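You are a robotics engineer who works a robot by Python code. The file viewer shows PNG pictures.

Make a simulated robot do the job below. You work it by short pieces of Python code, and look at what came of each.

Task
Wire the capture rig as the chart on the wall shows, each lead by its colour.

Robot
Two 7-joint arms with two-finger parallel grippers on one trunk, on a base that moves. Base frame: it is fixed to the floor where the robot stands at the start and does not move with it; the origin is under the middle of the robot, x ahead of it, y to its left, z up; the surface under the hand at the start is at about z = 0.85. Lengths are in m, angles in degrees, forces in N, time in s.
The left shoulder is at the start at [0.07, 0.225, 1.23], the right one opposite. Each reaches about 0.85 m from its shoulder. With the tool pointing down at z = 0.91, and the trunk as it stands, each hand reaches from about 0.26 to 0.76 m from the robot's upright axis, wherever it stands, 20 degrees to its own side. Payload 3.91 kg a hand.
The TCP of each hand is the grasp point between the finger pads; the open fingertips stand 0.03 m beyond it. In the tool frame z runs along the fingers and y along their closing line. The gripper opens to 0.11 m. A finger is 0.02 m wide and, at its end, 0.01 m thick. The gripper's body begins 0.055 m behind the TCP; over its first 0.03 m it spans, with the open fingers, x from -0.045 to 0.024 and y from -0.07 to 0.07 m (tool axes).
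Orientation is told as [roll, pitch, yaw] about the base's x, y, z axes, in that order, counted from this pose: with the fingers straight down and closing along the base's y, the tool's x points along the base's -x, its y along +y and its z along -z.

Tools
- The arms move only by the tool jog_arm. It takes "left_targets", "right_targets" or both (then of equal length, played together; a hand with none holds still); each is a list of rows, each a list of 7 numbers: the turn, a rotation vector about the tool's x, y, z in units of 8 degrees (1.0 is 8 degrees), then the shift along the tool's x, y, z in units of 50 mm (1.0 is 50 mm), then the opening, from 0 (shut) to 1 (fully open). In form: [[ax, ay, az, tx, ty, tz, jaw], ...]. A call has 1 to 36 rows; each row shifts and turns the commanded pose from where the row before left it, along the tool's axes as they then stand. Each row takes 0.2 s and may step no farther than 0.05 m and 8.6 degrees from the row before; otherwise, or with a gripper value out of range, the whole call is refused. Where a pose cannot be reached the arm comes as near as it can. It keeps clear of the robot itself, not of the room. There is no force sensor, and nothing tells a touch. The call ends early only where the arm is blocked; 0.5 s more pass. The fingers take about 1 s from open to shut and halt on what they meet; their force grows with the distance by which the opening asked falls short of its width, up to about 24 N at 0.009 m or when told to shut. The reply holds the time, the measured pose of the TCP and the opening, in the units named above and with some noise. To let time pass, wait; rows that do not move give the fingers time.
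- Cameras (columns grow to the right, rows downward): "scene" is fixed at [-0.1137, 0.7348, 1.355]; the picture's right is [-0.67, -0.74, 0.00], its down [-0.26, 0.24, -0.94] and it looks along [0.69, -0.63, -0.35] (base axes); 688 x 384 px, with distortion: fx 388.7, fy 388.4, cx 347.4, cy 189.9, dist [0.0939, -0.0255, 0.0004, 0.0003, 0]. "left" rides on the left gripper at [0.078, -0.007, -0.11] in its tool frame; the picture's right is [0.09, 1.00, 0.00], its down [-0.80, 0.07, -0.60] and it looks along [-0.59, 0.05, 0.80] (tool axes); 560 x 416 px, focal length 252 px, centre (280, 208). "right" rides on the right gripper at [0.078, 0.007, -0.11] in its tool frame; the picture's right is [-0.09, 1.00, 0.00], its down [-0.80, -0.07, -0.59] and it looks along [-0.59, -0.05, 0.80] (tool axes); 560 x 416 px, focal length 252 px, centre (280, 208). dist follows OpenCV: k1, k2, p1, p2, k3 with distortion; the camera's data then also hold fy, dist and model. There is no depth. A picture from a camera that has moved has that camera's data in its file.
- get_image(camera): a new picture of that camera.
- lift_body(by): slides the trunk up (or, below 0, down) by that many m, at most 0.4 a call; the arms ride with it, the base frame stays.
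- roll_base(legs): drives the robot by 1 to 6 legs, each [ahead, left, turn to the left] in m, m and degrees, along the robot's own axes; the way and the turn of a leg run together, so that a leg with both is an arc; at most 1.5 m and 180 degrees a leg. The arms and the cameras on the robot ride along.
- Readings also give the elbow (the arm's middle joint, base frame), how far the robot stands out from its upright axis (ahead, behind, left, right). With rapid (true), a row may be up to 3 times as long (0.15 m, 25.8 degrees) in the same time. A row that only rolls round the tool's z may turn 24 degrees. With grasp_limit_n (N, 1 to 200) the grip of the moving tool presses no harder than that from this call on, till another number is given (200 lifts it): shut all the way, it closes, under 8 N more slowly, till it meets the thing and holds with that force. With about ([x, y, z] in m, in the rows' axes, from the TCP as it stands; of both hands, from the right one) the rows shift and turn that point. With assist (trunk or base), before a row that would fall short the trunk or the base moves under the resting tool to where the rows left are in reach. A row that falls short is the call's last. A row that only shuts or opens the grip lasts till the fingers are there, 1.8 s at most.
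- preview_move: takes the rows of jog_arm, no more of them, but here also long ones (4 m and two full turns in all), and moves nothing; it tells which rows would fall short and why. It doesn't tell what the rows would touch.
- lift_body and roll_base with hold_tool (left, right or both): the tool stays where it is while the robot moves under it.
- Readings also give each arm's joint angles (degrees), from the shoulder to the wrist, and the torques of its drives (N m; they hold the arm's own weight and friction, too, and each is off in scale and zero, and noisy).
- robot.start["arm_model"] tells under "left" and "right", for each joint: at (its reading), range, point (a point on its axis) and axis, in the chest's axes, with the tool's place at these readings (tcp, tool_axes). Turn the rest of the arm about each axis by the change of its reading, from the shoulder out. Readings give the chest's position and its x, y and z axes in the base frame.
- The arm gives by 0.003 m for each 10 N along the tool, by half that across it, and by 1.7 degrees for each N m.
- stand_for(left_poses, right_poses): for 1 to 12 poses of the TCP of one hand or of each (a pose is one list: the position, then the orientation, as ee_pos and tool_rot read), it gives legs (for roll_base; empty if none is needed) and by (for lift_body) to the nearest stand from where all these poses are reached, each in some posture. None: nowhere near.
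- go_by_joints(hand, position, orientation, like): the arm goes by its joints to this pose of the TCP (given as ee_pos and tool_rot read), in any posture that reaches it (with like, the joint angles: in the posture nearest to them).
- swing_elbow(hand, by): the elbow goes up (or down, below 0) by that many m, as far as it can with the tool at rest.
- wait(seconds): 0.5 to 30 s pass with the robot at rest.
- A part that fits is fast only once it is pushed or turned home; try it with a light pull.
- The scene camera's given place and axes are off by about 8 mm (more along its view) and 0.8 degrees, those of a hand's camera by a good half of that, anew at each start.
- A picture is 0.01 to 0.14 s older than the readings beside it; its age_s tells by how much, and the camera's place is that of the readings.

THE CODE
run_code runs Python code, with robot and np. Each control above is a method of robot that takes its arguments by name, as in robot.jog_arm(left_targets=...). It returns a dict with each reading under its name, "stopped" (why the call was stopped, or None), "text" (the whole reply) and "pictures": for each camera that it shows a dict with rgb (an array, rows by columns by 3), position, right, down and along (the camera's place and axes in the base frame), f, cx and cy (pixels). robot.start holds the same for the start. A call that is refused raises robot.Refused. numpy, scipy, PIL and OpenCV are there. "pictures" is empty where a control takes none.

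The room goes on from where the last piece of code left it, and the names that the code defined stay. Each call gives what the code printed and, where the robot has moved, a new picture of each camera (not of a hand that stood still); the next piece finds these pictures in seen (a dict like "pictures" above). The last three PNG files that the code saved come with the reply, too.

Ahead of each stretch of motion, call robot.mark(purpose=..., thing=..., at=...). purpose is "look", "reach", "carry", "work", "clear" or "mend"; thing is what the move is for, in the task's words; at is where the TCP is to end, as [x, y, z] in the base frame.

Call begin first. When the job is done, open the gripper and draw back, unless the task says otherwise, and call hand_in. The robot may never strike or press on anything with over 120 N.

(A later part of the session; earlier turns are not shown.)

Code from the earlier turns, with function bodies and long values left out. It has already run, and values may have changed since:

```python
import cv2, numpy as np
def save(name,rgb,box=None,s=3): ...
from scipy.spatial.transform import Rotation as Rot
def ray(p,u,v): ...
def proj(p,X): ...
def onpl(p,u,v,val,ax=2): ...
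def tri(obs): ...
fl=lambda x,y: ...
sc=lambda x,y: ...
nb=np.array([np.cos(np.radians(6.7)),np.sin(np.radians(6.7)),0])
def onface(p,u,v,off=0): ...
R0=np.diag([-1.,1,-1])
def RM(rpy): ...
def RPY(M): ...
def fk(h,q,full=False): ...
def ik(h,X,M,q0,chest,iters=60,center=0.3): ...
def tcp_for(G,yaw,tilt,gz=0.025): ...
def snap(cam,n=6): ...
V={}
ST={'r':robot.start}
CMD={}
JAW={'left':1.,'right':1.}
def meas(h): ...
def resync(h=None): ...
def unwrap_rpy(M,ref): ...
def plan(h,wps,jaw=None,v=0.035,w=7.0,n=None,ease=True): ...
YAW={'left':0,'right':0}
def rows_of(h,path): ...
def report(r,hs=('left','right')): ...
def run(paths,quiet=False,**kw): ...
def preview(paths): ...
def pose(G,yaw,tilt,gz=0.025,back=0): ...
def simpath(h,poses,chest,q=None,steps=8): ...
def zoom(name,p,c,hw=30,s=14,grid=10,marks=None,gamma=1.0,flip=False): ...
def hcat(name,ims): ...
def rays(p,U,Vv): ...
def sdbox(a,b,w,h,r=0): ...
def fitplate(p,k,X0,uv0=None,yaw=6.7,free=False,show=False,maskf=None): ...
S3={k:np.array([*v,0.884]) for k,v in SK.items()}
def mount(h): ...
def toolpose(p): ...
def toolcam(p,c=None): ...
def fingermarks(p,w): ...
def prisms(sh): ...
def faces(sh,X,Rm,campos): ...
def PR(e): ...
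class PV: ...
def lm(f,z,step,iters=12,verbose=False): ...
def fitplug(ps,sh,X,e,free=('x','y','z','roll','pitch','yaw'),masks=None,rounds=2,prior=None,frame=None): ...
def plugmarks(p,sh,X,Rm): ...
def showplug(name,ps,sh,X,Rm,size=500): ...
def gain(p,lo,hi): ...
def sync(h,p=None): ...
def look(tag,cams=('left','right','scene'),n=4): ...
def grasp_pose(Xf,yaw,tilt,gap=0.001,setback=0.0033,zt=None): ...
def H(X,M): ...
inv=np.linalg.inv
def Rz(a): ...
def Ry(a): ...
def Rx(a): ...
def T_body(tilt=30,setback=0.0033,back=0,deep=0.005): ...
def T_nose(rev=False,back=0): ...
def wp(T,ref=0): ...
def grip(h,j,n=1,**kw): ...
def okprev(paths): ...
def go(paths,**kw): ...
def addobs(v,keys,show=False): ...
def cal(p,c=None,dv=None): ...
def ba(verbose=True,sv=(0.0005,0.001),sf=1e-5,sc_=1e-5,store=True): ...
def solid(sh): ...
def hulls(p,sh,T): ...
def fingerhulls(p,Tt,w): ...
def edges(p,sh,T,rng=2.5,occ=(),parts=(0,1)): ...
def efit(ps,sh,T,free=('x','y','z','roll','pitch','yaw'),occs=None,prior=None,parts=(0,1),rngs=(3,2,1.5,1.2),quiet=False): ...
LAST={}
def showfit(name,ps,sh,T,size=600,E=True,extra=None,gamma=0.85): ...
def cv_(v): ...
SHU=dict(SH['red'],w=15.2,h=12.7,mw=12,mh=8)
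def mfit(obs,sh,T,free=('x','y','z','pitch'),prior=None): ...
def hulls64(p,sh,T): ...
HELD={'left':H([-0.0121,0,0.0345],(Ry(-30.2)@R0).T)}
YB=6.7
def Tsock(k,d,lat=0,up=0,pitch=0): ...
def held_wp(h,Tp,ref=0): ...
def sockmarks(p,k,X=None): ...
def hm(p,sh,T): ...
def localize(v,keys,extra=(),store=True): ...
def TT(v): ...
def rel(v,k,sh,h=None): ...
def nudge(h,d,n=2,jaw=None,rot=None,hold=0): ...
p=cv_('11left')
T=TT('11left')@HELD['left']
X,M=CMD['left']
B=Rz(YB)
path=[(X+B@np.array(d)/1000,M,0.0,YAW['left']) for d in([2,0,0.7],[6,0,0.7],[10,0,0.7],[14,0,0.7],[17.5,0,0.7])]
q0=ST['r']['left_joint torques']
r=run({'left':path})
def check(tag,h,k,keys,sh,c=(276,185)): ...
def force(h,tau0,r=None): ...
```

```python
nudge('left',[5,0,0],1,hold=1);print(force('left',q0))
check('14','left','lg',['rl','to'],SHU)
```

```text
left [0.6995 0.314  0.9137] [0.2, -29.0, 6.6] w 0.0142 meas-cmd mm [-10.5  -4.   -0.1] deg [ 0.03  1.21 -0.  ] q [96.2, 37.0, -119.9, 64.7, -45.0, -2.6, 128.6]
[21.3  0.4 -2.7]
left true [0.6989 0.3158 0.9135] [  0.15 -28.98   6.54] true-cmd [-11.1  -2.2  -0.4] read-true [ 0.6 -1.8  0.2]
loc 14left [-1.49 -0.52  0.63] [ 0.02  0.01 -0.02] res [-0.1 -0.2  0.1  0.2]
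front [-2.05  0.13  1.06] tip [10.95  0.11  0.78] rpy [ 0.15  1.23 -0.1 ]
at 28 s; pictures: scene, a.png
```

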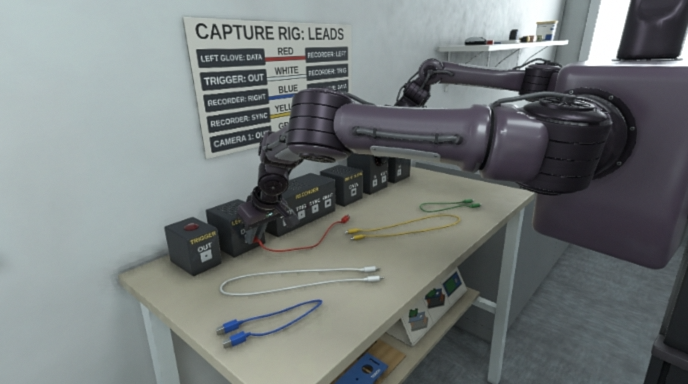

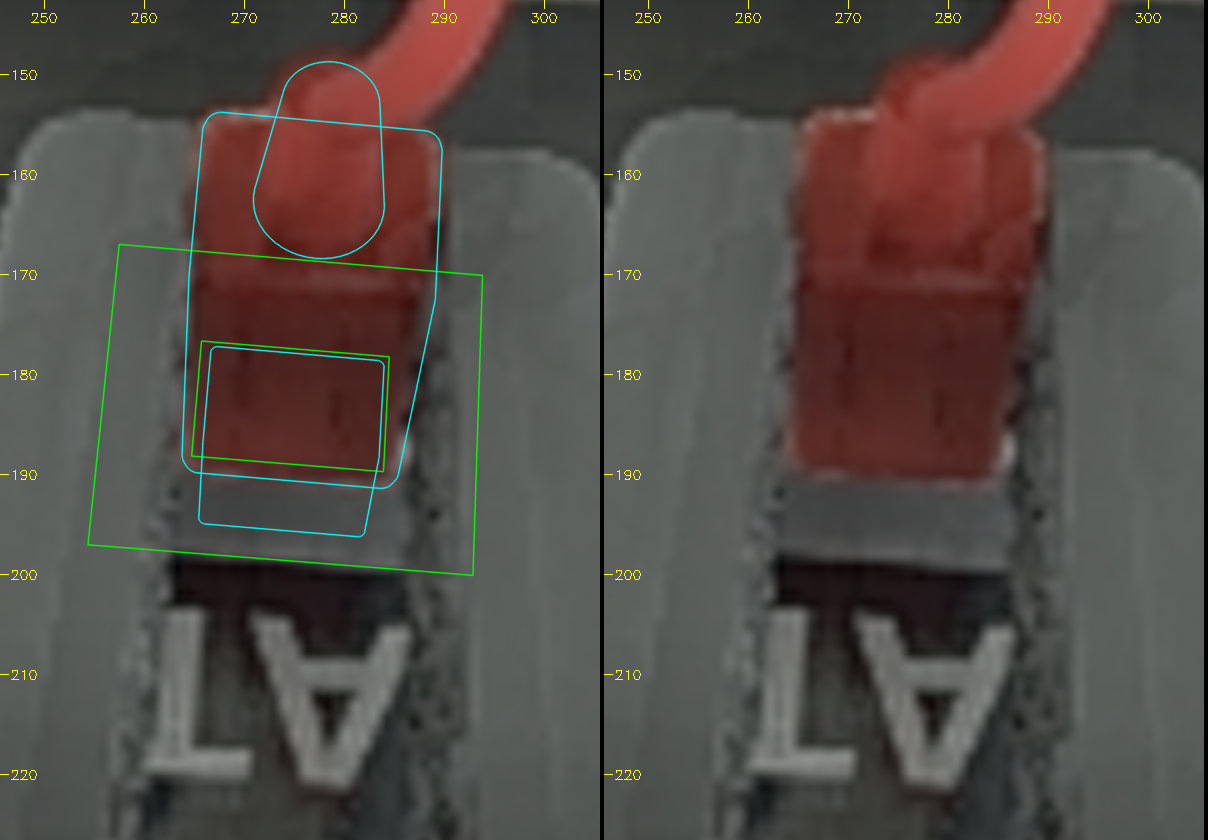

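```python
robot.mark(purpose='work',thing='light pull on the red plug in LEFT GLOVE: DATA',at=meas('left')[0].tolist())
nudge('left',[-13.3,0,0],3,hold=1);print(force('left',q0))
check('15','left','lg',['rl','to'],SHU)
```

```text
left [0.6998 0.3166 0.9131] [0.1, -30.3, 6.7] w 0.0142 meas-cmd mm [ 3.   0.1 -0.7] deg [ 0.1  -0.09  0.05] q [96.6, 39.2, -119.5, 68.4, -44.1, -5.2, 129.1]
[ 1.3  0.4 -0.4]
left true [0.6985 0.3158 0.9138] [  0.02 -30.2    6.71] true-cmd [ 1.7 -0.6  0. ] read-true [ 1.3  0.8 -0.7]
loc 15left [-1.63 -0.7  -0.47] [ 0.05  0.03 -0.04] res [-0.1 -0.4  0.1  0.3]
front [-2.13  0.05  0.89] tip [10.87  0.04  0.89] rpy [ 0.07  0.02 -0.02]
at 29 s; pictures: scene, right, a.png
```

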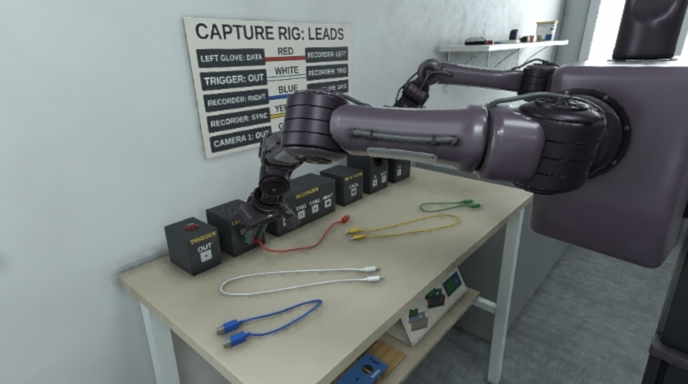

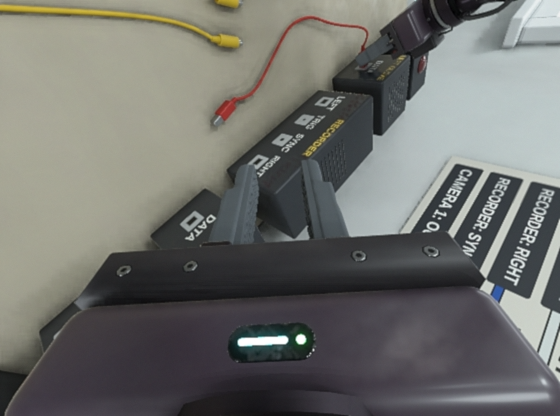

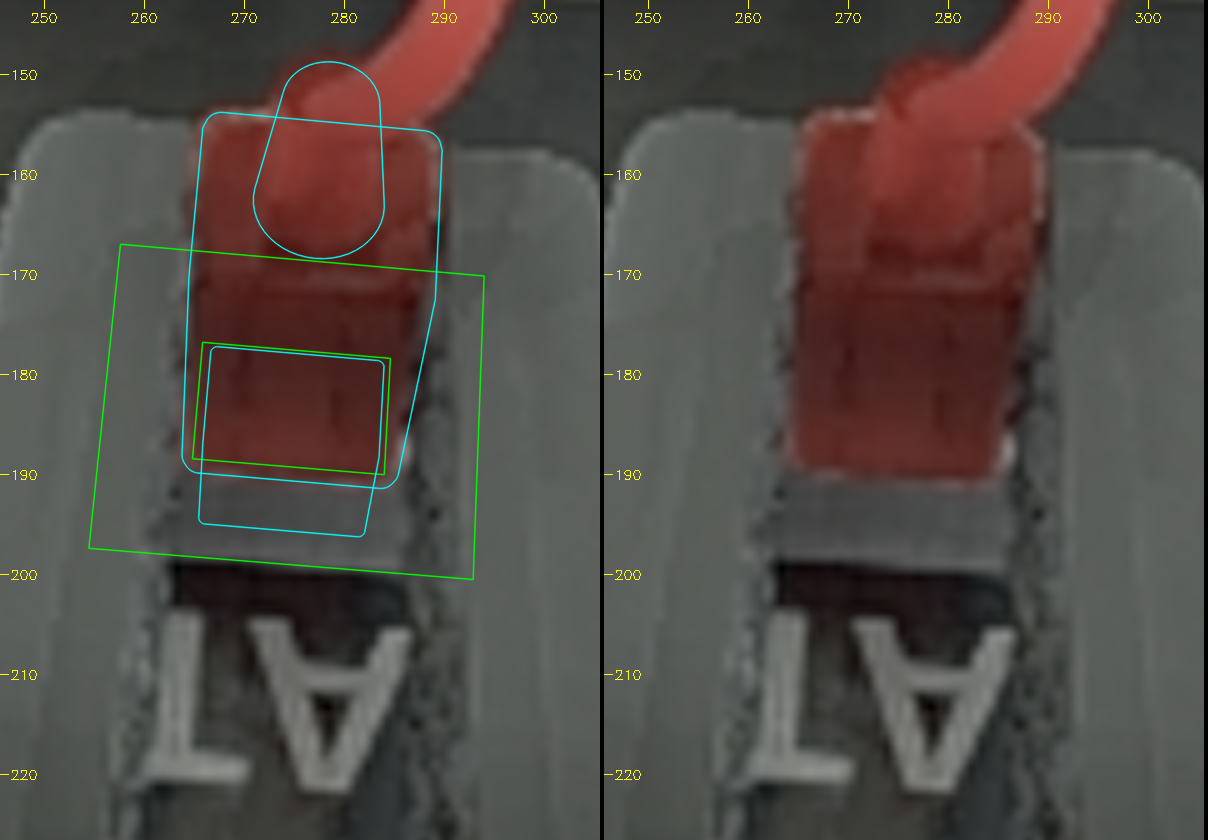

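```python
nudge('left',[-2,0,0],1,hold=1);print(force('left',q0))
check('16','left','lg',['rl','to'],SHU)
look('16',('right','scene'))
hcat('b.png',[zoom(None,V['16right'],(228,112),26,14),zoom(None,V['16scene'],(345,219),14,26)])
```

```text
left [0.6996 0.3166 0.913 ] [-0.1, -30.5, 6.9] w 0.0142 meas-cmd mm [ 4.8  0.3 -0.8] deg [-0.05 -0.31  0.15] q [96.7, 39.7, -119.5, 69.0, -43.8, -5.7, 129.1]
[-5.3  0.6  1.8]
left true [0.6968 0.3161 0.9128] [ -0.26 -30.46   6.85] true-cmd [ 2.  -0.1 -1. ] read-true [2.8 0.5 0.2]
loc 16left [-0.15 -0.78  0.35] [ 0.13  0.01 -0.09] res [-0.  -0.7 -0.1  0.8]
front [-2.2   0.16  0.85] tip [10.8   0.14  0.91] rpy [-0.1  -0.27 -0.07]
right true [ 0.6586 -0.0894  1.075 ] [45.03 -0.32 -9.9 ] true-cmd [ 1.3 -2.6 -0.6] read-true [-0.6 -0.2 -0.4]
at 30 s; pictures: scene, a.png, b.png
```

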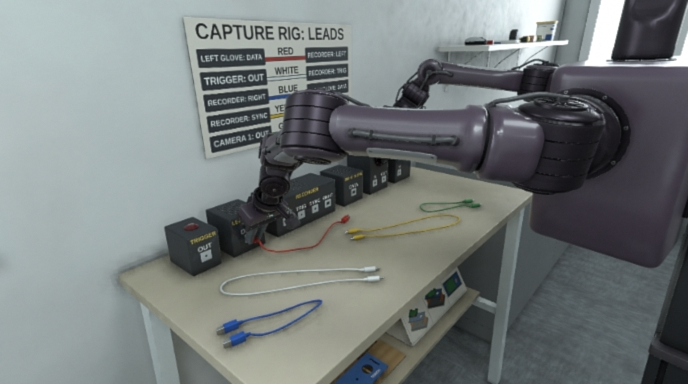

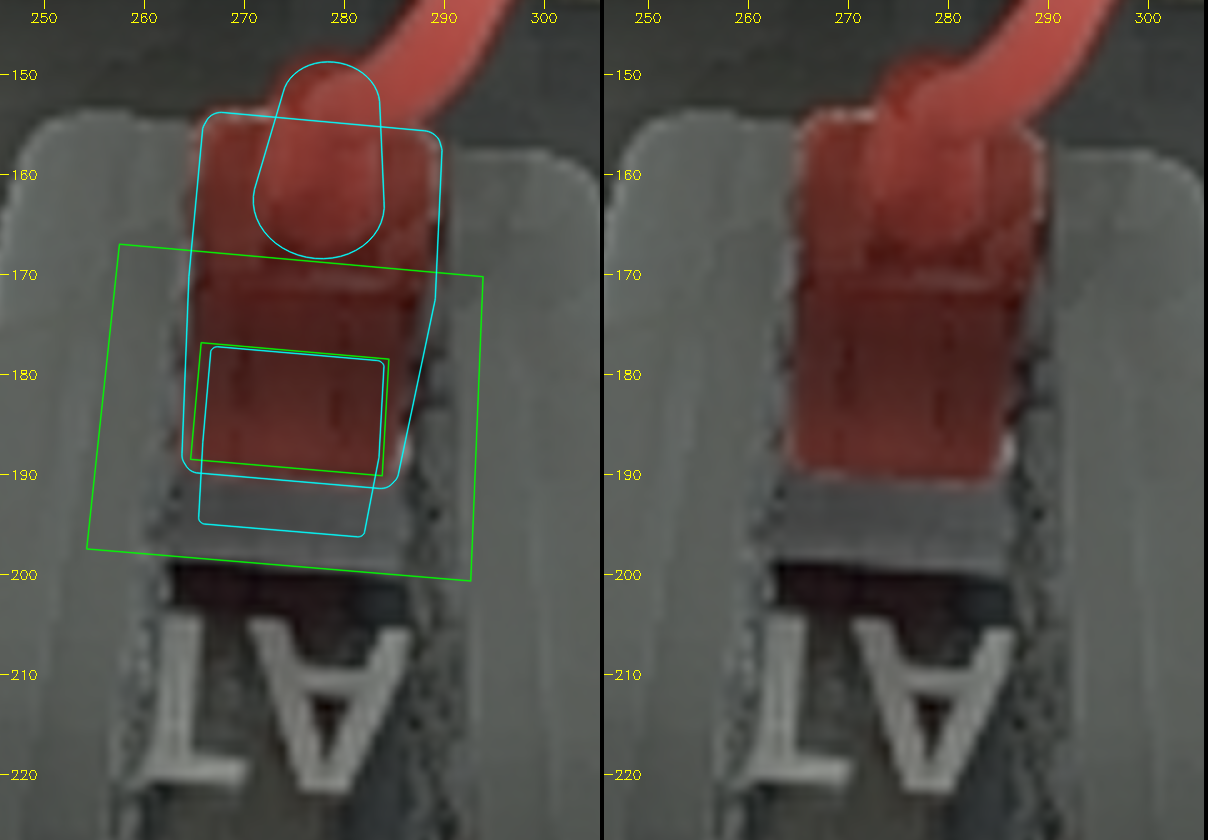

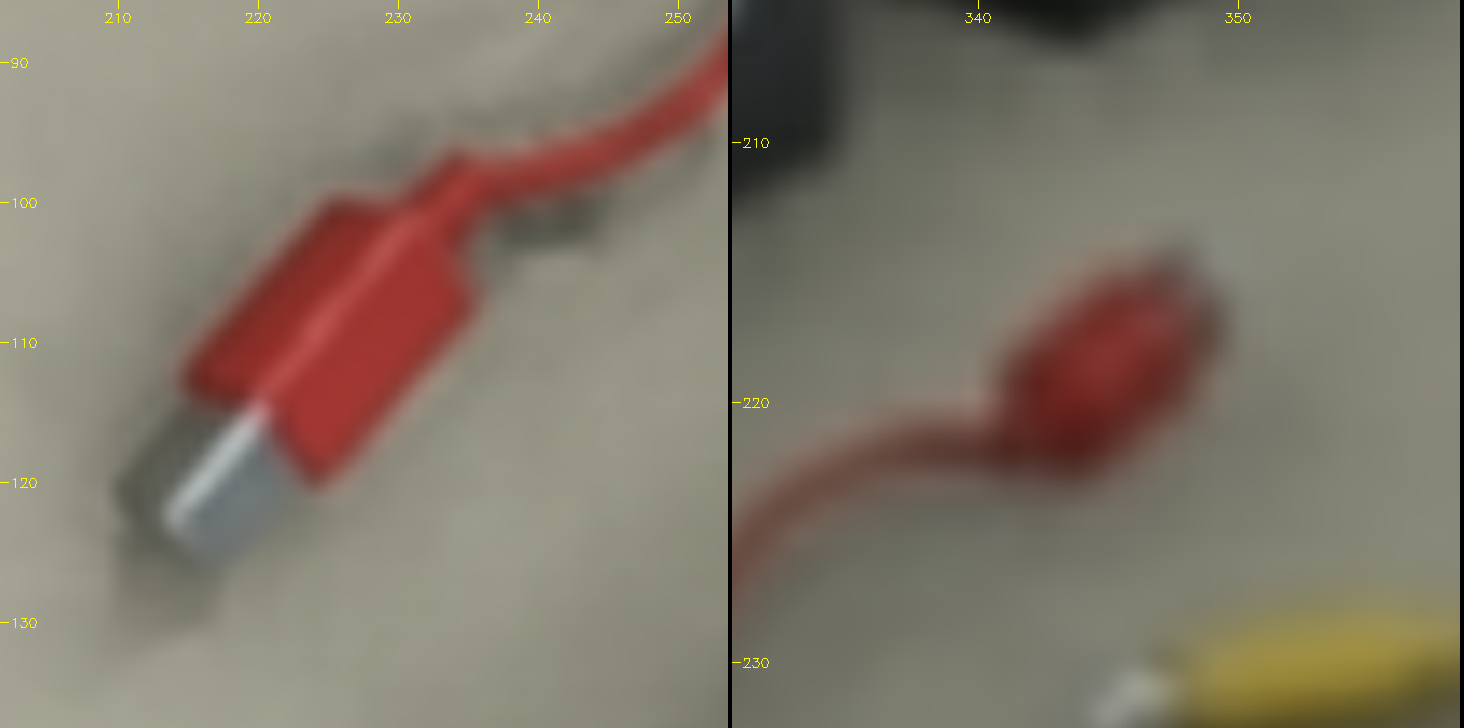

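```python
localize('16right',['rt','rl'])
ps=[cv_('16right'),cv_('16scene')]
Xf,res=tri([(ps[0],219.5,116),(ps[1],347.3,216.5)]);Xr,res2=tri([(ps[0],230.5,103),(ps[1],343.5,221)]);print(Xf,res,Xr,res2)
Xf=onpl(ps[0],219.5,116,0.856);Xr=onpl(ps[0],230.5,103,0.856);yaw=np.degrees(np.arctan2(*(Xf-Xr)[1::-1]));print(Xf,Xr,yaw)
SHU.update(w=15,h=12.6,ml=12.6)
for roll in (0,45,90,135):
    sh,T=efit(ps[:1],SHU,H(Xf,Rz(yaw)@Rx(roll)),free=('x','y','z','roll','yaw','pitch'),prior=lambda s,T:[(T[2,3]-0.856)/0.001,T[2,0]/0.05])
    print(roll,T[:3,3],Rot.from_matrix(T[:3,:3]).as_euler('xyz',degrees=True))
    sh_,X_,e_=SHU,T[:3,3],T[:3,:3]
    im=zoom(None,ps[0],(224,112),20,11,marks=plugmarks(ps[0],SHU,X_,e_));LAST[roll]=(im,T)
hcat('a.png',[LAST[r_][0] for r_ in(0,45,90,135)])
```

```text
loc 16right [-0.51 -0.44 -0.93] [-0.04  0.03  0.01] res [ 0.  -0.1 -0.3 -0. ]
[0.688  0.0099 0.8599] [array([-0.3, -0.2]), array([-0.1, -0.1])] [0.6805 0.0337 0.856 ] [array([-1.1, -0.8]), array([-0.5, -0.3])]
[0.69   0.0124 0.856 ] [0.6821 0.0351 0.856 ] -70.78734343375467
efit x=0.38(0.52) y=0.98(0.54) z=-0.29(0.88) roll=0.61(7.55) yaw=-0.16(2.04) pitch=-0.23(1.65) n [92] med 0.36
0 [0.691  0.0123 0.8557] [  0.6067  -0.2287 -70.95  ]
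efit x=1.31(0.42) y=0.26(0.23) z=-0.39(0.70) roll=-8.06(1.85) yaw=-0.68(0.66) pitch=-1.01(2.02) n [88] med 0.08
45 [0.6909 0.0113 0.8559] [ 36.9413  -0.2294 -71.9848]
efit x=0.70(0.54) y=-0.36(1.00) z=-0.47(0.59) roll=1.77(2.14) yaw=0.29(1.70) pitch=-0.18(1.99) n [87] med 0.2
90 [0.6907 0.0119 0.8556] [ 91.7758  -0.2929 -70.9675]
efit x=-1.26(0.43) y=-0.38(0.70) z=-0.31(0.27) roll=5.17(3.19) yaw=0.39(1.77) pitch=-0.06(1.13) n [78] med 0.08
135 [0.69   0.0137 0.856 ] [140.171   -0.2309 -71.1012]
at 30 s; pictures: a.png
```

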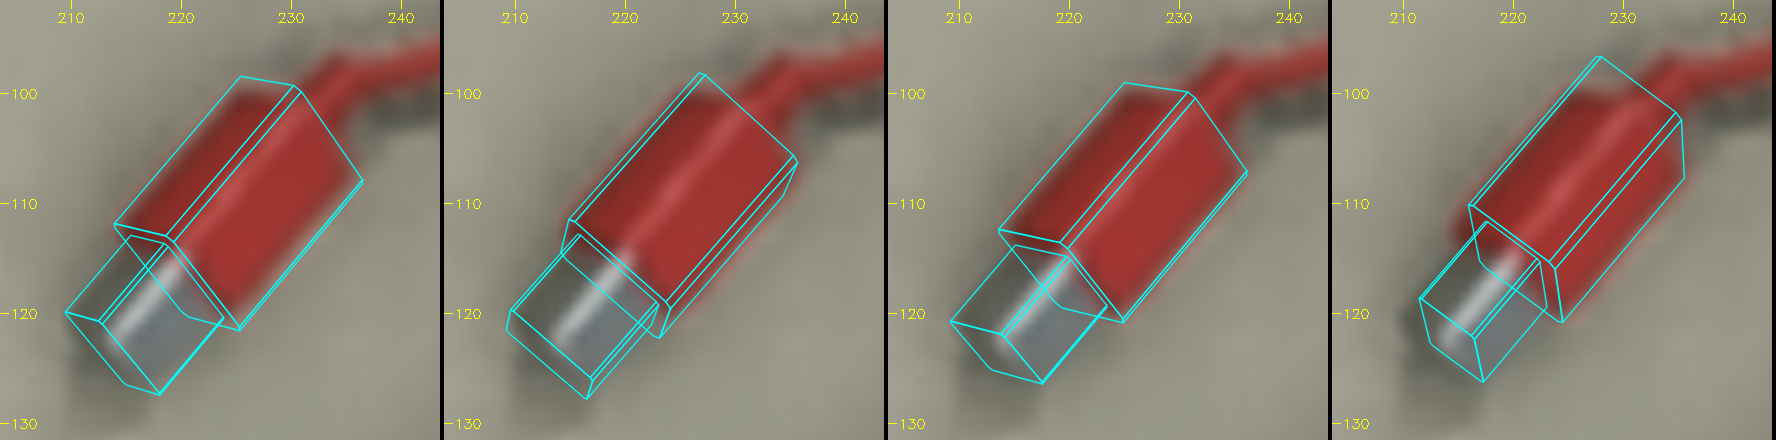

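```python
TB=H([0.6907,0.0119,0.856],Rz(-71))
def T_nose(rev=False,back=0,lean=0,deep=0.0025,x=0.0115): return H([0,0,0],Rx(lean))@H([x,0,0.0306-deep+back],(Rz(180) if rev else np.eye(3))@R0)
for lean in (10,13,16):
    pr=plan('right',[(*wp(TB@T_nose(True,0.05,lean),100),0.2),wp(TB@T_nose(True,0,lean),100)])
    print(lean,okprev({'right':pr}))
ch=np.array(ST['r']['chest position'])
for P_,psi,phi in [((0.62,0.08,1.0),-70,65),((0.62,0.08,1.0),-70,45),((0.62,0.08,1.0),-50,55)]:
    print(P_,psi,phi)
    Tp=H(P_,Rz(psi)@Rx(phi))
    simpath('right',[wp(TB@T_nose(True,0,13),100),wp(Tp@T_nose(True),100)],ch)
    simpath('left',[wp(Tp@H([0,0,0],Rx(-90))@T_body(back=0.05)),wp(Tp@H([0,0,0],Rx(-90))@T_body()),wp(H(S3['rl'],Rz(6.9))@T_body())],ch)
```

```text
10 (False, 'right hand would fall short: row 7, 8, 9, 10, 11, 12, 13, 14, 15 (row 7: joint 3 at its end (1 is at the shoulder); short by 0.002 m and 3.0 degrees; another posture of the arm reaches the last pose; with assist the robot looks for a place from which the rows are in reach)')
13 (False, 'right hand would fall short: row 7, 8, 9, 10, 11, 12, 13, 14 (row 7: joint 3 at its end (1 is at the shoulder); short by 0.002 m and 3.0 degrees; another posture of the arm reaches the last pose; with assist the robot looks for a place from which the rows are in reach)')
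16 (False, 'right hand would fall short: row 7, 8, 9, 10, 11, 12, 13 (row 7: joint 3 at its end (1 is at the shoulder); short by 0.002 m and 4.0 degrees; another posture of the arm reaches the last pose; with assist the robot looks for a place from which the rows are in reach)')
(0.62, 0.08, 1.0) -70 65
   right [ 0.688 -0.001  0.883] [-13.   0. 109.] err 0.0 worst 42.2 margin 6 [  86.  -17. -139.   21.  -51.   35.   38.] [ 0.36 -0.13  1.2 ]
   right [0.6   0.06  1.012] [-65.  -0. 110.] err 0.0 worst 0.0 margin 42 [ 70.  27. -88. 102. -14. -56.   4.] [ 0.34 -0.34  1.14]
   left [0.63  0.141 1.065] [-28. -27. -56.] err 0.0 worst 0.0 margin 19 [ 108.   19. -128.   47.  -60.   71.   68.] [0.35 0.31 1.31]
   left [0.622 0.111 1.026] [-28. -27. -56.] err 0.0 worst 0.0 margin 23 [ 102.   20. -119.   50.  -61.   61.   69.] [0.36 0.31 1.28]
   left [0.713 0.19  0.917] [ -0. -30.   7.] err 0.0 worst 0.0 margin 23 [ 72.  26. -72.  58. -61. -34. 113.] [0.34 0.34 1.15]
(0.62, 0.08, 1.0) -70 45
   right [ 0.688 -0.001  0.883] [-13.   0. 109.] err 0.0 worst 42.2 margin 6 [  86.  -17. -139.   21.  -51.   35.   38.] [ 0.36 -0.13  1.2 ]
   right [0.605 0.062 1.02 ] [-45.   0. 110.] err 0.0 worst 0.0 margin 25 [ 86.  17. -87.  89. -59. -38.  40.] [ 0.37 -0.29  1.21]
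   left [0.649 0.148 1.051] [-49. -21. -48.] err 0.0 worst 0.0 margin 10 [  92.   11. -137.   19.   -3.  105.  123.] [0.37 0.27 1.23]
   left [0.629 0.114 1.02 ] [-49. -21. -48.] err 0.0 worst 0.0 margin 10 [  96.   13. -137.   34.  -18.   94.  110.] [0.37 0.28 1.25]
   left [0.713 0.19  0.917] [ -0. -30.   7.] err 0.0 worst 0.0 margin 23 [ 73.  26. -73.  58. -61. -33. 114.] [0.34 0.34 1.15]
(0.62, 0.08, 1.0) -50 55
   right [ 0.688 -0.001  0.883] [-13.   0. 109.] err 0.0 worst 42.2 margin 6 [  86.  -17. -139.   21.  -51.   35.   38.] [ 0.36 -0.13  1.2 ]
   right [0.61  0.056 1.016] [-55.   0. 130.] err 0.0 worst 0.0 margin 47 [ 71.  29. -77.  96. -37. -30.   1.] [ 0.33 -0.35  1.14]
   left [0.617 0.147 1.059] [-39. -24. -32.] err 0.0 worst 0.0 margin 21 [ 101.   35. -105.   61.  -63.   53.   89.] [0.33 0.38 1.27]
   left [0.614 0.112 1.023] [-39. -24. -32.] err 0.0 worst 0.0 margin 24 [  95.   33. -101.   63.  -60.   46.   91.] [0.34 0.37 1.25]
   left [0.713 0.19  0.917] [ -0. -30.   7.] err 0.0 worst 0.0 margin 23 [ 72.  26. -71.  58. -61. -35. 113.] [0.34 0.34 1.15]
at 30 s; pictures: scene
```

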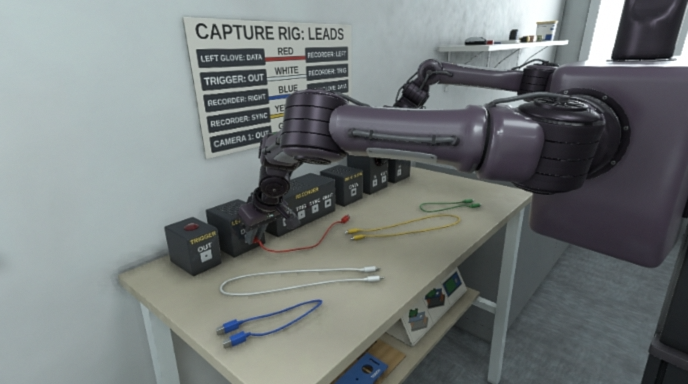

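```python
def T_nose(rev=False,back=0,lean=0,deep=0.0025,x=0.0115,tilt=0):
    # tilt>0: wrist over the nose's free end
    t=np.radians(tilt);M=Ry(tilt)@(Rz(180) if rev else np.eye(3))@R0
    c=np.array([x,0,-deep+0.01*np.sin(t)*0.5])
    return H([0,0,0],Rx(lean))@H(c-M[:,2]*(0.0306+back),M)
for lean in (13,17):
  for tilt in (0,10):
    for mid in [((0.62,-0.06,1.01),[12,-8,45]),((0.60,-0.06,1.0),[0,-15,40])]:
        pr=plan('right',[mid,(*wp(TB@T_nose(True,0.045,lean,tilt=tilt),100),0.2),wp(TB@T_nose(True,0,lean,tilt=tilt),100)])
        print(lean,tilt,mid,len(pr),okprev({'right':pr})[1][:200])
```

```text
13 0 ((0.62, -0.06, 1.01), [12, -8, 45]) 22 every row is in reach
13 0 ((0.6, -0.06, 1.0), [0, -15, 40]) 24 every row is in reach
13 10 ((0.62, -0.06, 1.01), [12, -8, 45]) 23 every row is in reach
13 10 ((0.6, -0.06, 1.0), [0, -15, 40]) 24 every row is in reach
17 0 ((0.62, -0.06, 1.01), [12, -8, 45]) 23 every row is in reach
17 0 ((0.6, -0.06, 1.0), [0, -15, 40]) 24 every row is in reach
17 10 ((0.62, -0.06, 1.01), [12, -8, 45]) 23 every row is in reach
17 10 ((0.6, -0.06, 1.0), [0, -15, 40]) 24 every row is in reach
at 30 s; pictures: scene
```

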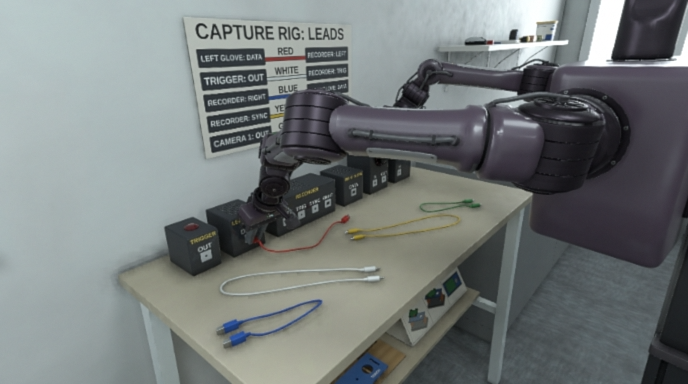

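```python
T=TT('16right');CMD['right']=(T[:3,3],T[:3,:3])
CMD['left']=(CMD['left'][0]+[-0.0012,-0.0012,-0.0008],CMD['left'][1])
def release(h,pull=0.004,j=0.26):
    X,M=CMD[h];X=X+nb*pull
    return [(X,M,JAW[h],YAW[h]),(X,M,j,YAW[h]),(X,M,j,YAW[h])]
def after(h,pre,wps,**kw):
    keep=(CMD[h],JAW[h],YAW[h]);CMD[h]=(pre[-1][0],pre[-1][1]);JAW[h]=pre[-1][2];YAW[h]=pre[-1][3]
    p=plan(h,wps,**kw);CMD[h],JAW[h],YAW[h]=keep;return pre+p
Tp=H((0.62,0.08,1.0),Rz(-55)@Rx(55))
X,M=CMD['left']
pre=release('left')
pl=after('left',pre,[(X-M[:,2]*0.045,RPY(M)),wp(Tp@H([0,0,0],Rx(-90))@T_body(back=0.075))],v=0.03)
G=wp(TB@T_nose(True,0.04,13),100)
pr=plan('right',[((0.625,-0.06,1.01),[12,-8,45]),(*G,0.18)])
print(len(pl),len(pr))
robot.mark(purpose='reach',thing='red lead, nose of the second plug',at=G[0].tolist())
r=go({'left':pl,'right':pr})
look('17')
ps=[cv_('17right'),cv_('17left'),cv_('16right')]
T=TB@H([0,0,0],Rx(90))
hcat('a.png',[zoom(None,p,proj(p,T[:3,3]),32,10,marks=plugmarks(p,SHU,T[:3,3],T[:3,:3])) for p in ps[:2]])
save('b.png',V['17scene']['rgb'],(170,0,500,300),4)
```

```text
16 21
left [0.6269 0.1664 1.0781] [-39.0, -24.3, -36.8] w 0.029 meas-cmd mm [0.8 1.6 1.5] deg [-0.1  -0.07 -0.14] q [109.3, 29.7, -122.1, 55.5, -55.0, 68.1, 88.3]
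right [ 0.6789 -0.002   0.9248] [-13.2, -0.1, 109.0] w 0.02 meas-cmd mm [-1.1  2.   2.4] deg [ 0.16 -0.16 -0.  ] q [96.5, -8.9, -129.2, 37.9, -55.1, 27.3, 39.2]
left true [0.6269 0.1659 1.0779] [-39.01 -24.3  -36.63] true-cmd [0.8 1.1 1.3] read-true [0.  0.5 0.2]
right true [ 0.6786 -0.0022  0.9248] [-13.14  -0.2  108.97] true-cmd [-1.3  1.8  2.5] read-true [ 0.3  0.2 -0. ]
at 35 s; pictures: scene, right, left, a.png, b.png
```

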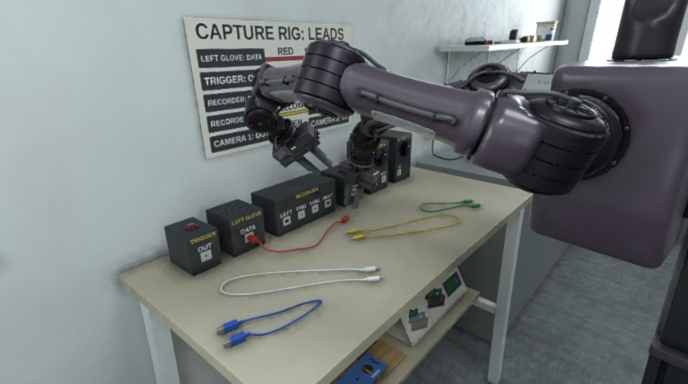

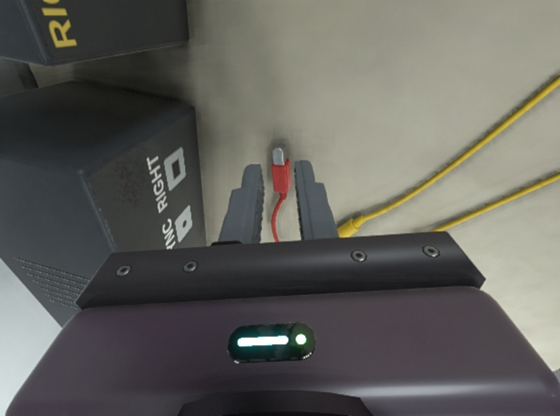

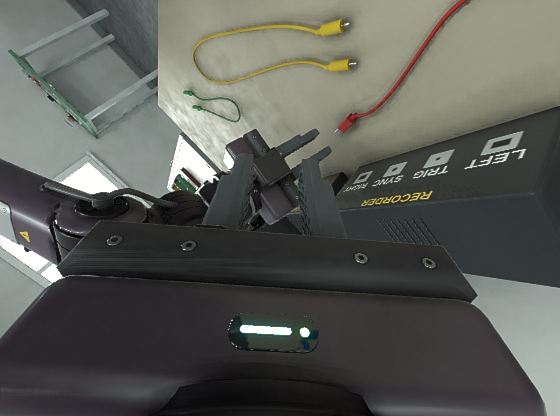

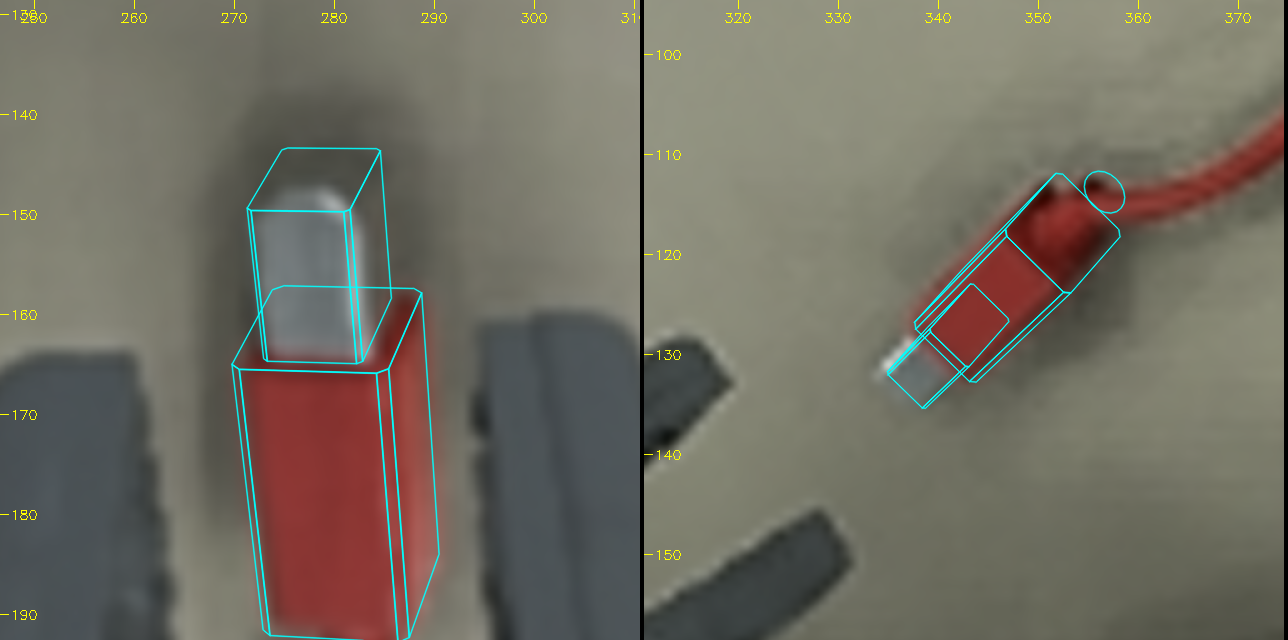

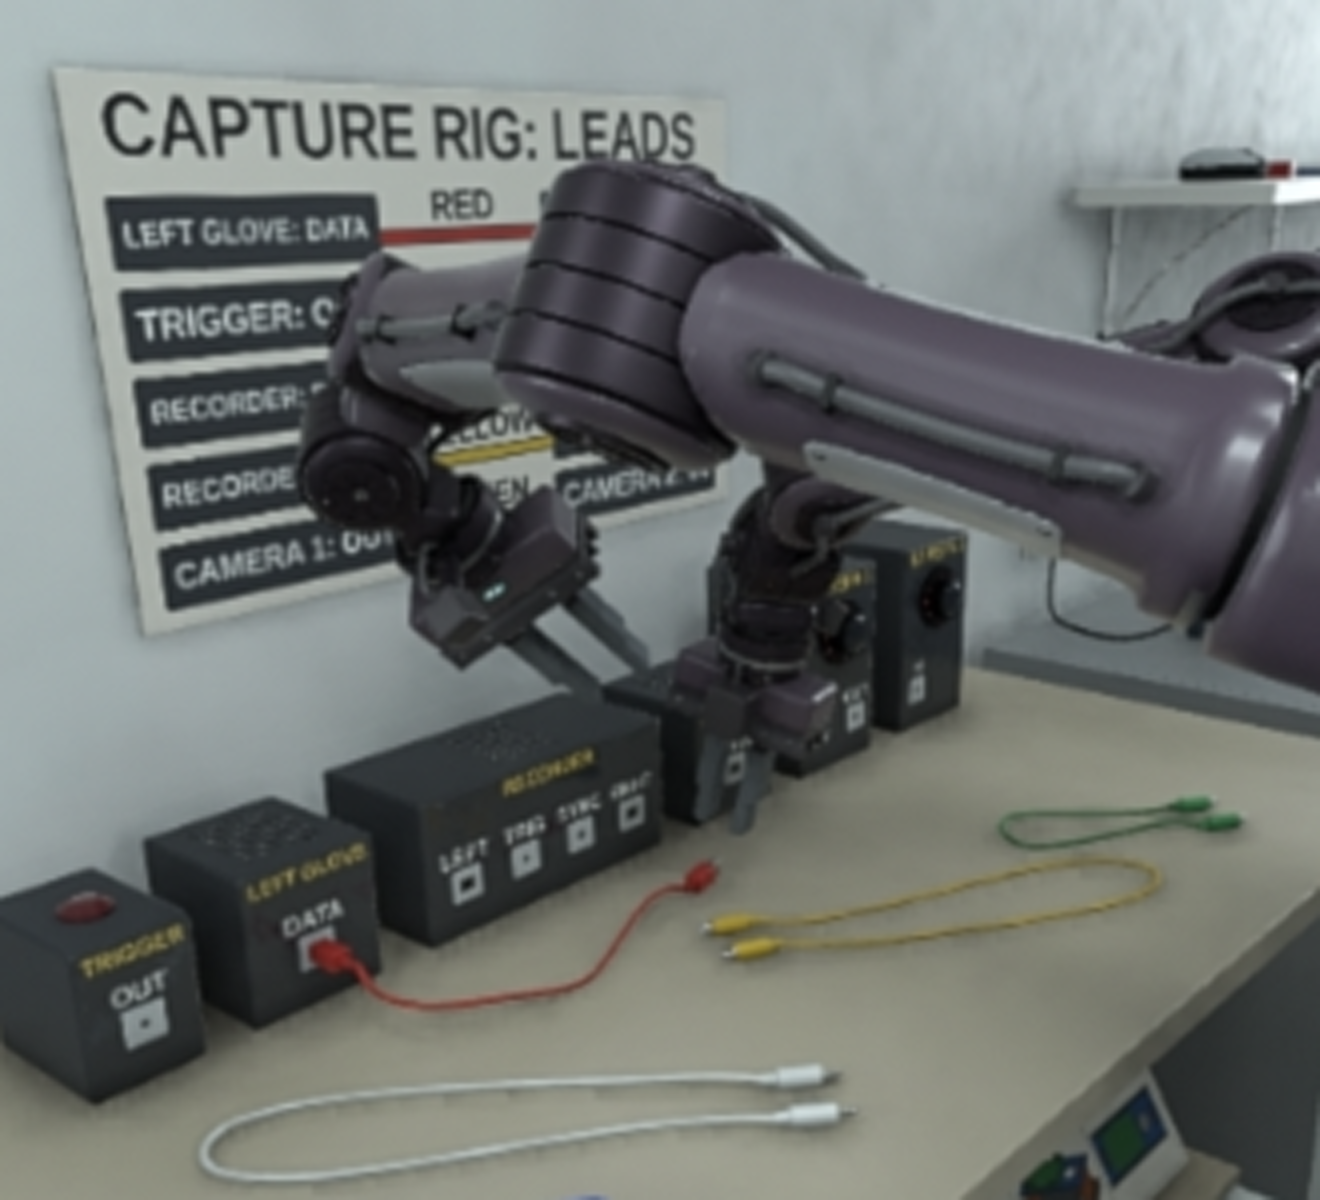

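```python
localize('17right',['rr']);localize('17left',['rl','rt','rs'])
ps=[cv_('17right'),cv_('17left'),cv_('16right')]
sh,T=efit(ps,SHU,TB@H([0,0,0],Rx(90)),free=('x','y','z','yaw','pitch'),parts=(0,),occs=[fingerhulls(ps[0],TT('17right'),0.02),[],[]])
print(T[:3,3],Rot.from_matrix(T[:3,:3]).as_euler('xyz',degrees=True))
showfit('a.png',ps,SHU,T,500)
def aim(h,Td,v,ref=None):
    """commanded pose that should bring the true pose (as seen in view v) to Td"""
    Tt=TT(v);X,M=V[v]['cmd'];Xc=Td[:3,3]-(Tt[:3,3]-X);Mc=M@Tt[:3,:3].T@Td[:3,:3]
    return Xc,unwrap_rpy(Mc,YAW[h] if ref is None else ref)
def flat(T,z=0.856):
    return H([T[0,3],T[1,3],z],Rz(np.degrees(np.arctan2(T[1,0],T[0,0]))))
TB=flat(T)
print(TT('17right')[:3,3]-CMD['right'][0])
```

```text
loc 17right [-0.18 -0.29 -0.34] [-0.01  0.   -0.  ] res [ 0. -0.]
loc 17left [-0.28  0.51 -0.06] [ 0.02  0.01 -0.03] res [ 0.1  0.4  0.4 -0.1 -0.6 -0.5]
efit x=0.63(0.17) y=0.23(0.36) z=0.79(0.19) yaw=-0.13(1.14) pitch=0.12(0.54) n [100, 72, 62] med 0.09
[0.6902 0.011  0.8562] [ 90.0003   0.1301 -70.8806]
[-0.0015  0.0015  0.0021]
at 35 s; pictures: a.png
```

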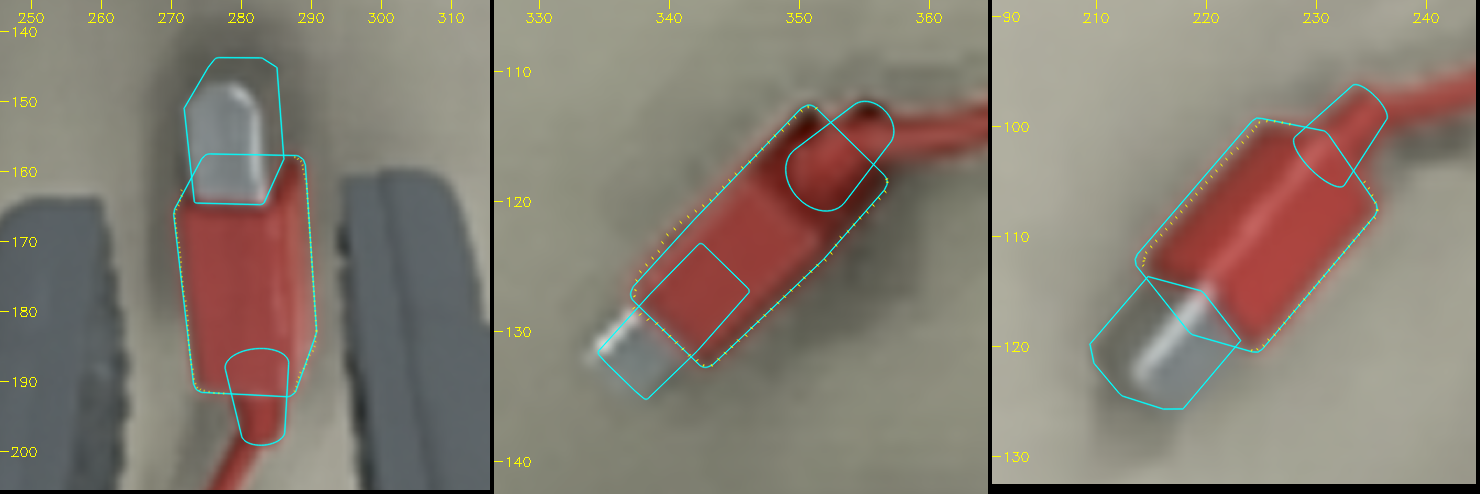

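```python
Td=TB@T_nose(True,0,13,deep=0.0022,x=0.012)
G=aim('right',Td,'17right')
robot.mark(purpose='reach',thing='red lead, nose of the second plug',at=G[0].tolist())
r=go({'right':plan('right',[G],v=0.014)})
look('18',('right',))
p=cv_('18right')
sh,T=efit([p],SHU,TB@H([0,0,0],Rx(90)),free=('x','z'),parts=(0,),occs=[fingerhulls(p,TT('18right'),0.02)])
print(inv(TT('18right'))@T); print((inv(Td)@TT('18right'))[:3,3]*1000)
showfit('a.png',[p],SHU,T,700)
```

```text
right [ 0.6903 -0.0014  0.8836] [-12.7, 0.2, 109.2] w 0.02 meas-cmd mm [0.7 2.4 2. ] deg [-0.05  0.15  0.05] q [88.2, -15.4, -136.8, 23.1, -52.1, 33.3, 37.4]
right true [ 0.6896 -0.0023  0.8851] [-12.76   0.18 109.18] true-cmd [-0.   1.5  3.5] read-true [ 0.7  0.9 -1.5]
efit x=-0.48(0.19) z=-1.63(0.05) n [112] med 0.07
[[ 1.      0.0032 -0.0011 -0.013 ]
 [ 0.0018 -0.2208  0.9753 -0.    ]
 [ 0.0029 -0.9753 -0.2208  0.0298]
 [ 0.      0.      0.      1.    ]]
[ 0.4121 -1.7385 -1.0337]
at 38 s; pictures: scene, right, a.png
```

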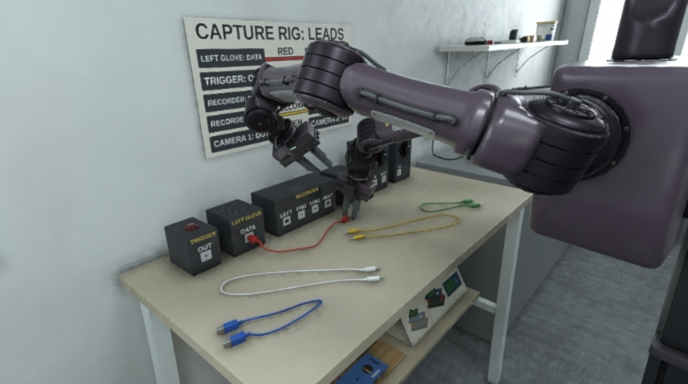

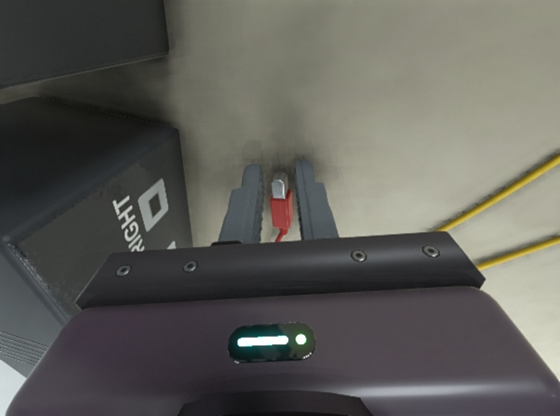

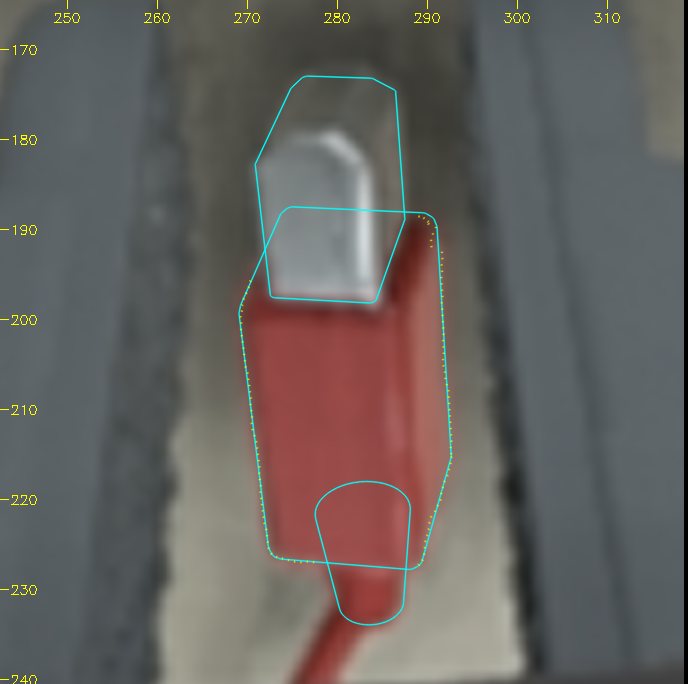

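```python
r=grip('right',0.0)
look('19',('right',))
p=cv_('19right');Tt=TT('19right')
T=Tt@H([-0.0125,0,0.029],(Rz(180)@R0).T)@H([0,0,0],Rx(90))
sh,T=efit([p],SHU,T,free=('x','z'),parts=(0,),occs=[fingerhulls(p,Tt,0.008)])
print(inv(Tt)@T)
showfit('a.png',[p],SHU,T,700)
```

```text
right [ 0.6903 -0.0015  0.884 ] [-12.6, 0.3, 109.2] w 0.0071 meas-cmd mm [0.7 2.3 2.4] deg [-0.18  0.21  0.05] q [88.2, -15.6, -137.2, 22.9, -52.2, 33.7, 37.5]
right true [ 0.6896 -0.0024  0.8854] [-12.63   0.23 109.2 ] true-cmd [-0.   1.5  3.9] read-true [ 0.7  0.9 -1.4]
efit x=-0.39(0.29) z=0.47(0.12) n [18] med 0.13
[[ 1.     -0.      0.     -0.0129]
 [-0.     -0.      1.      0.0005]
 [ 0.     -1.     -0.      0.029 ]
 [ 0.      0.      0.      1.    ]]
at 39 s; pictures: scene, right, a.png
```

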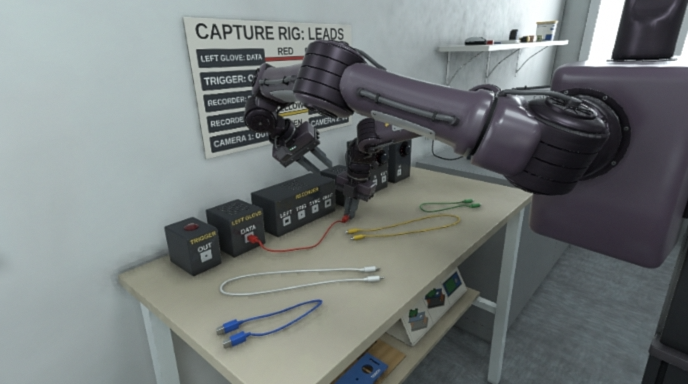

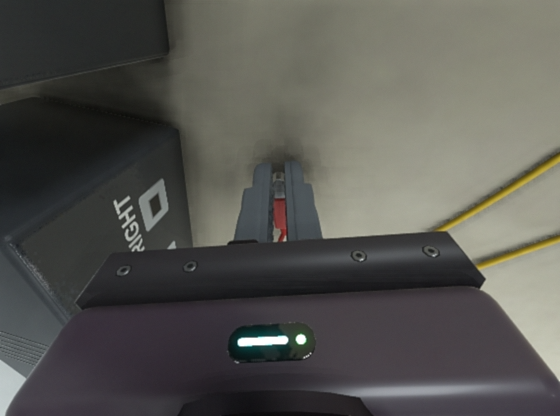

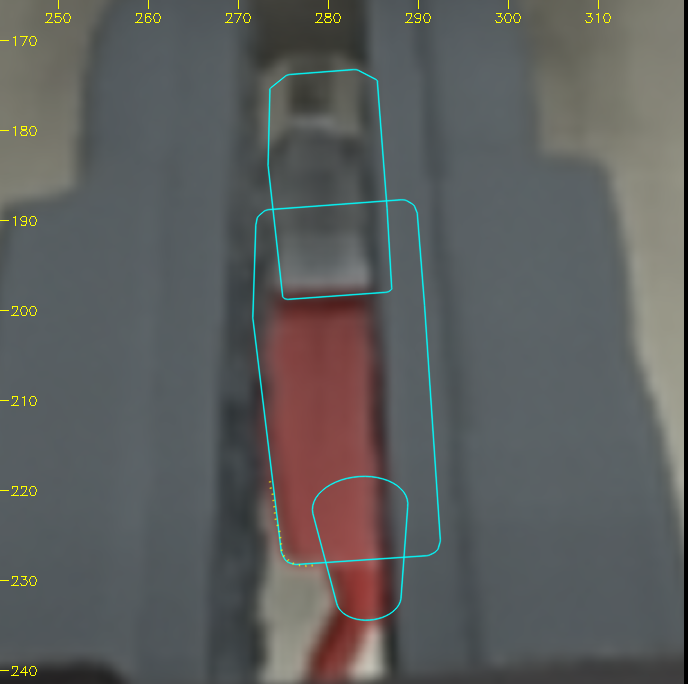

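```python
Ttp=H([-0.0125,0,0.029],(Rz(180)@R0).T)   # plug (z = nose's wide side) in the right tool
X,M=CMD['right'];G=wp(Tp@inv(Ttp),110)
pr=plan('right',[(X-M[:,2]*0.04+[-0.003,0.004,0],[-17,0,111]),G],v=0.028,w=6)
robot.mark(purpose='carry',thing='red lead, second plug, to the left hand for a quarter roll',at=G[0].tolist())
r=go({'right':pr})
look('20')
ps=[cv_('20right'),cv_('20left')];Tt=TT('20right')
T=Tt@Ttp@H([0,0,0],Rx(-90))
sh,T20=efit(ps[1:],SHU,T,free=('x','y','yaw'),parts=(0,),occs=[fingerhulls(ps[1],Tt,0.008)+fingerhulls(ps[1],TT('20left'),0.029)],rngs=(4,3,2,1.5))
print(inv(Tt)@T20);print(inv(TT('20left'))@T20)
showfit('a.png',ps[1:],SHU,T20,700)
```

```text
right [0.6079 0.0581 1.0186] [-54.9, -0.3, 125.1] w 0.0071 meas-cmd mm [0.2 2.  2. ] deg [0.19 0.25 0.1 ] q [104.2, 22.5, -117.2, 98.7, -22.6, -24.9, 33.6]
left true [0.6272 0.1656 1.078 ] [-39.02 -24.31 -36.61] true-cmd [1.1 0.8 1.4] read-true [-0.1  0.5  0.2]
right true [0.6081 0.0588 1.0167] [-54.9   -0.42 125.05] true-cmd [0.4 2.7 0.1] read-true [-0.2 -0.7  1.9]
efit x=1.59(0.30) y=-4.35(0.15) yaw=-0.71(0.47) n [67] med 0.19
[[ 0.9999  0.0123 -0.     -0.0109]
 [-0.     -0.     -1.      0.    ]
 [-0.0123  0.9999 -0.      0.0247]
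 [ 0.      0.      0.      1.    ]]
[[-0.8621 -0.0048 -0.5068 -0.0092]
 [-0.0065  1.      0.0016 -0.0031]
 [ 0.5068  0.0047 -0.8621  0.1144]
 [ 0.      0.      0.      1.    ]]
at 42 s; pictures: scene, right, a.png
```

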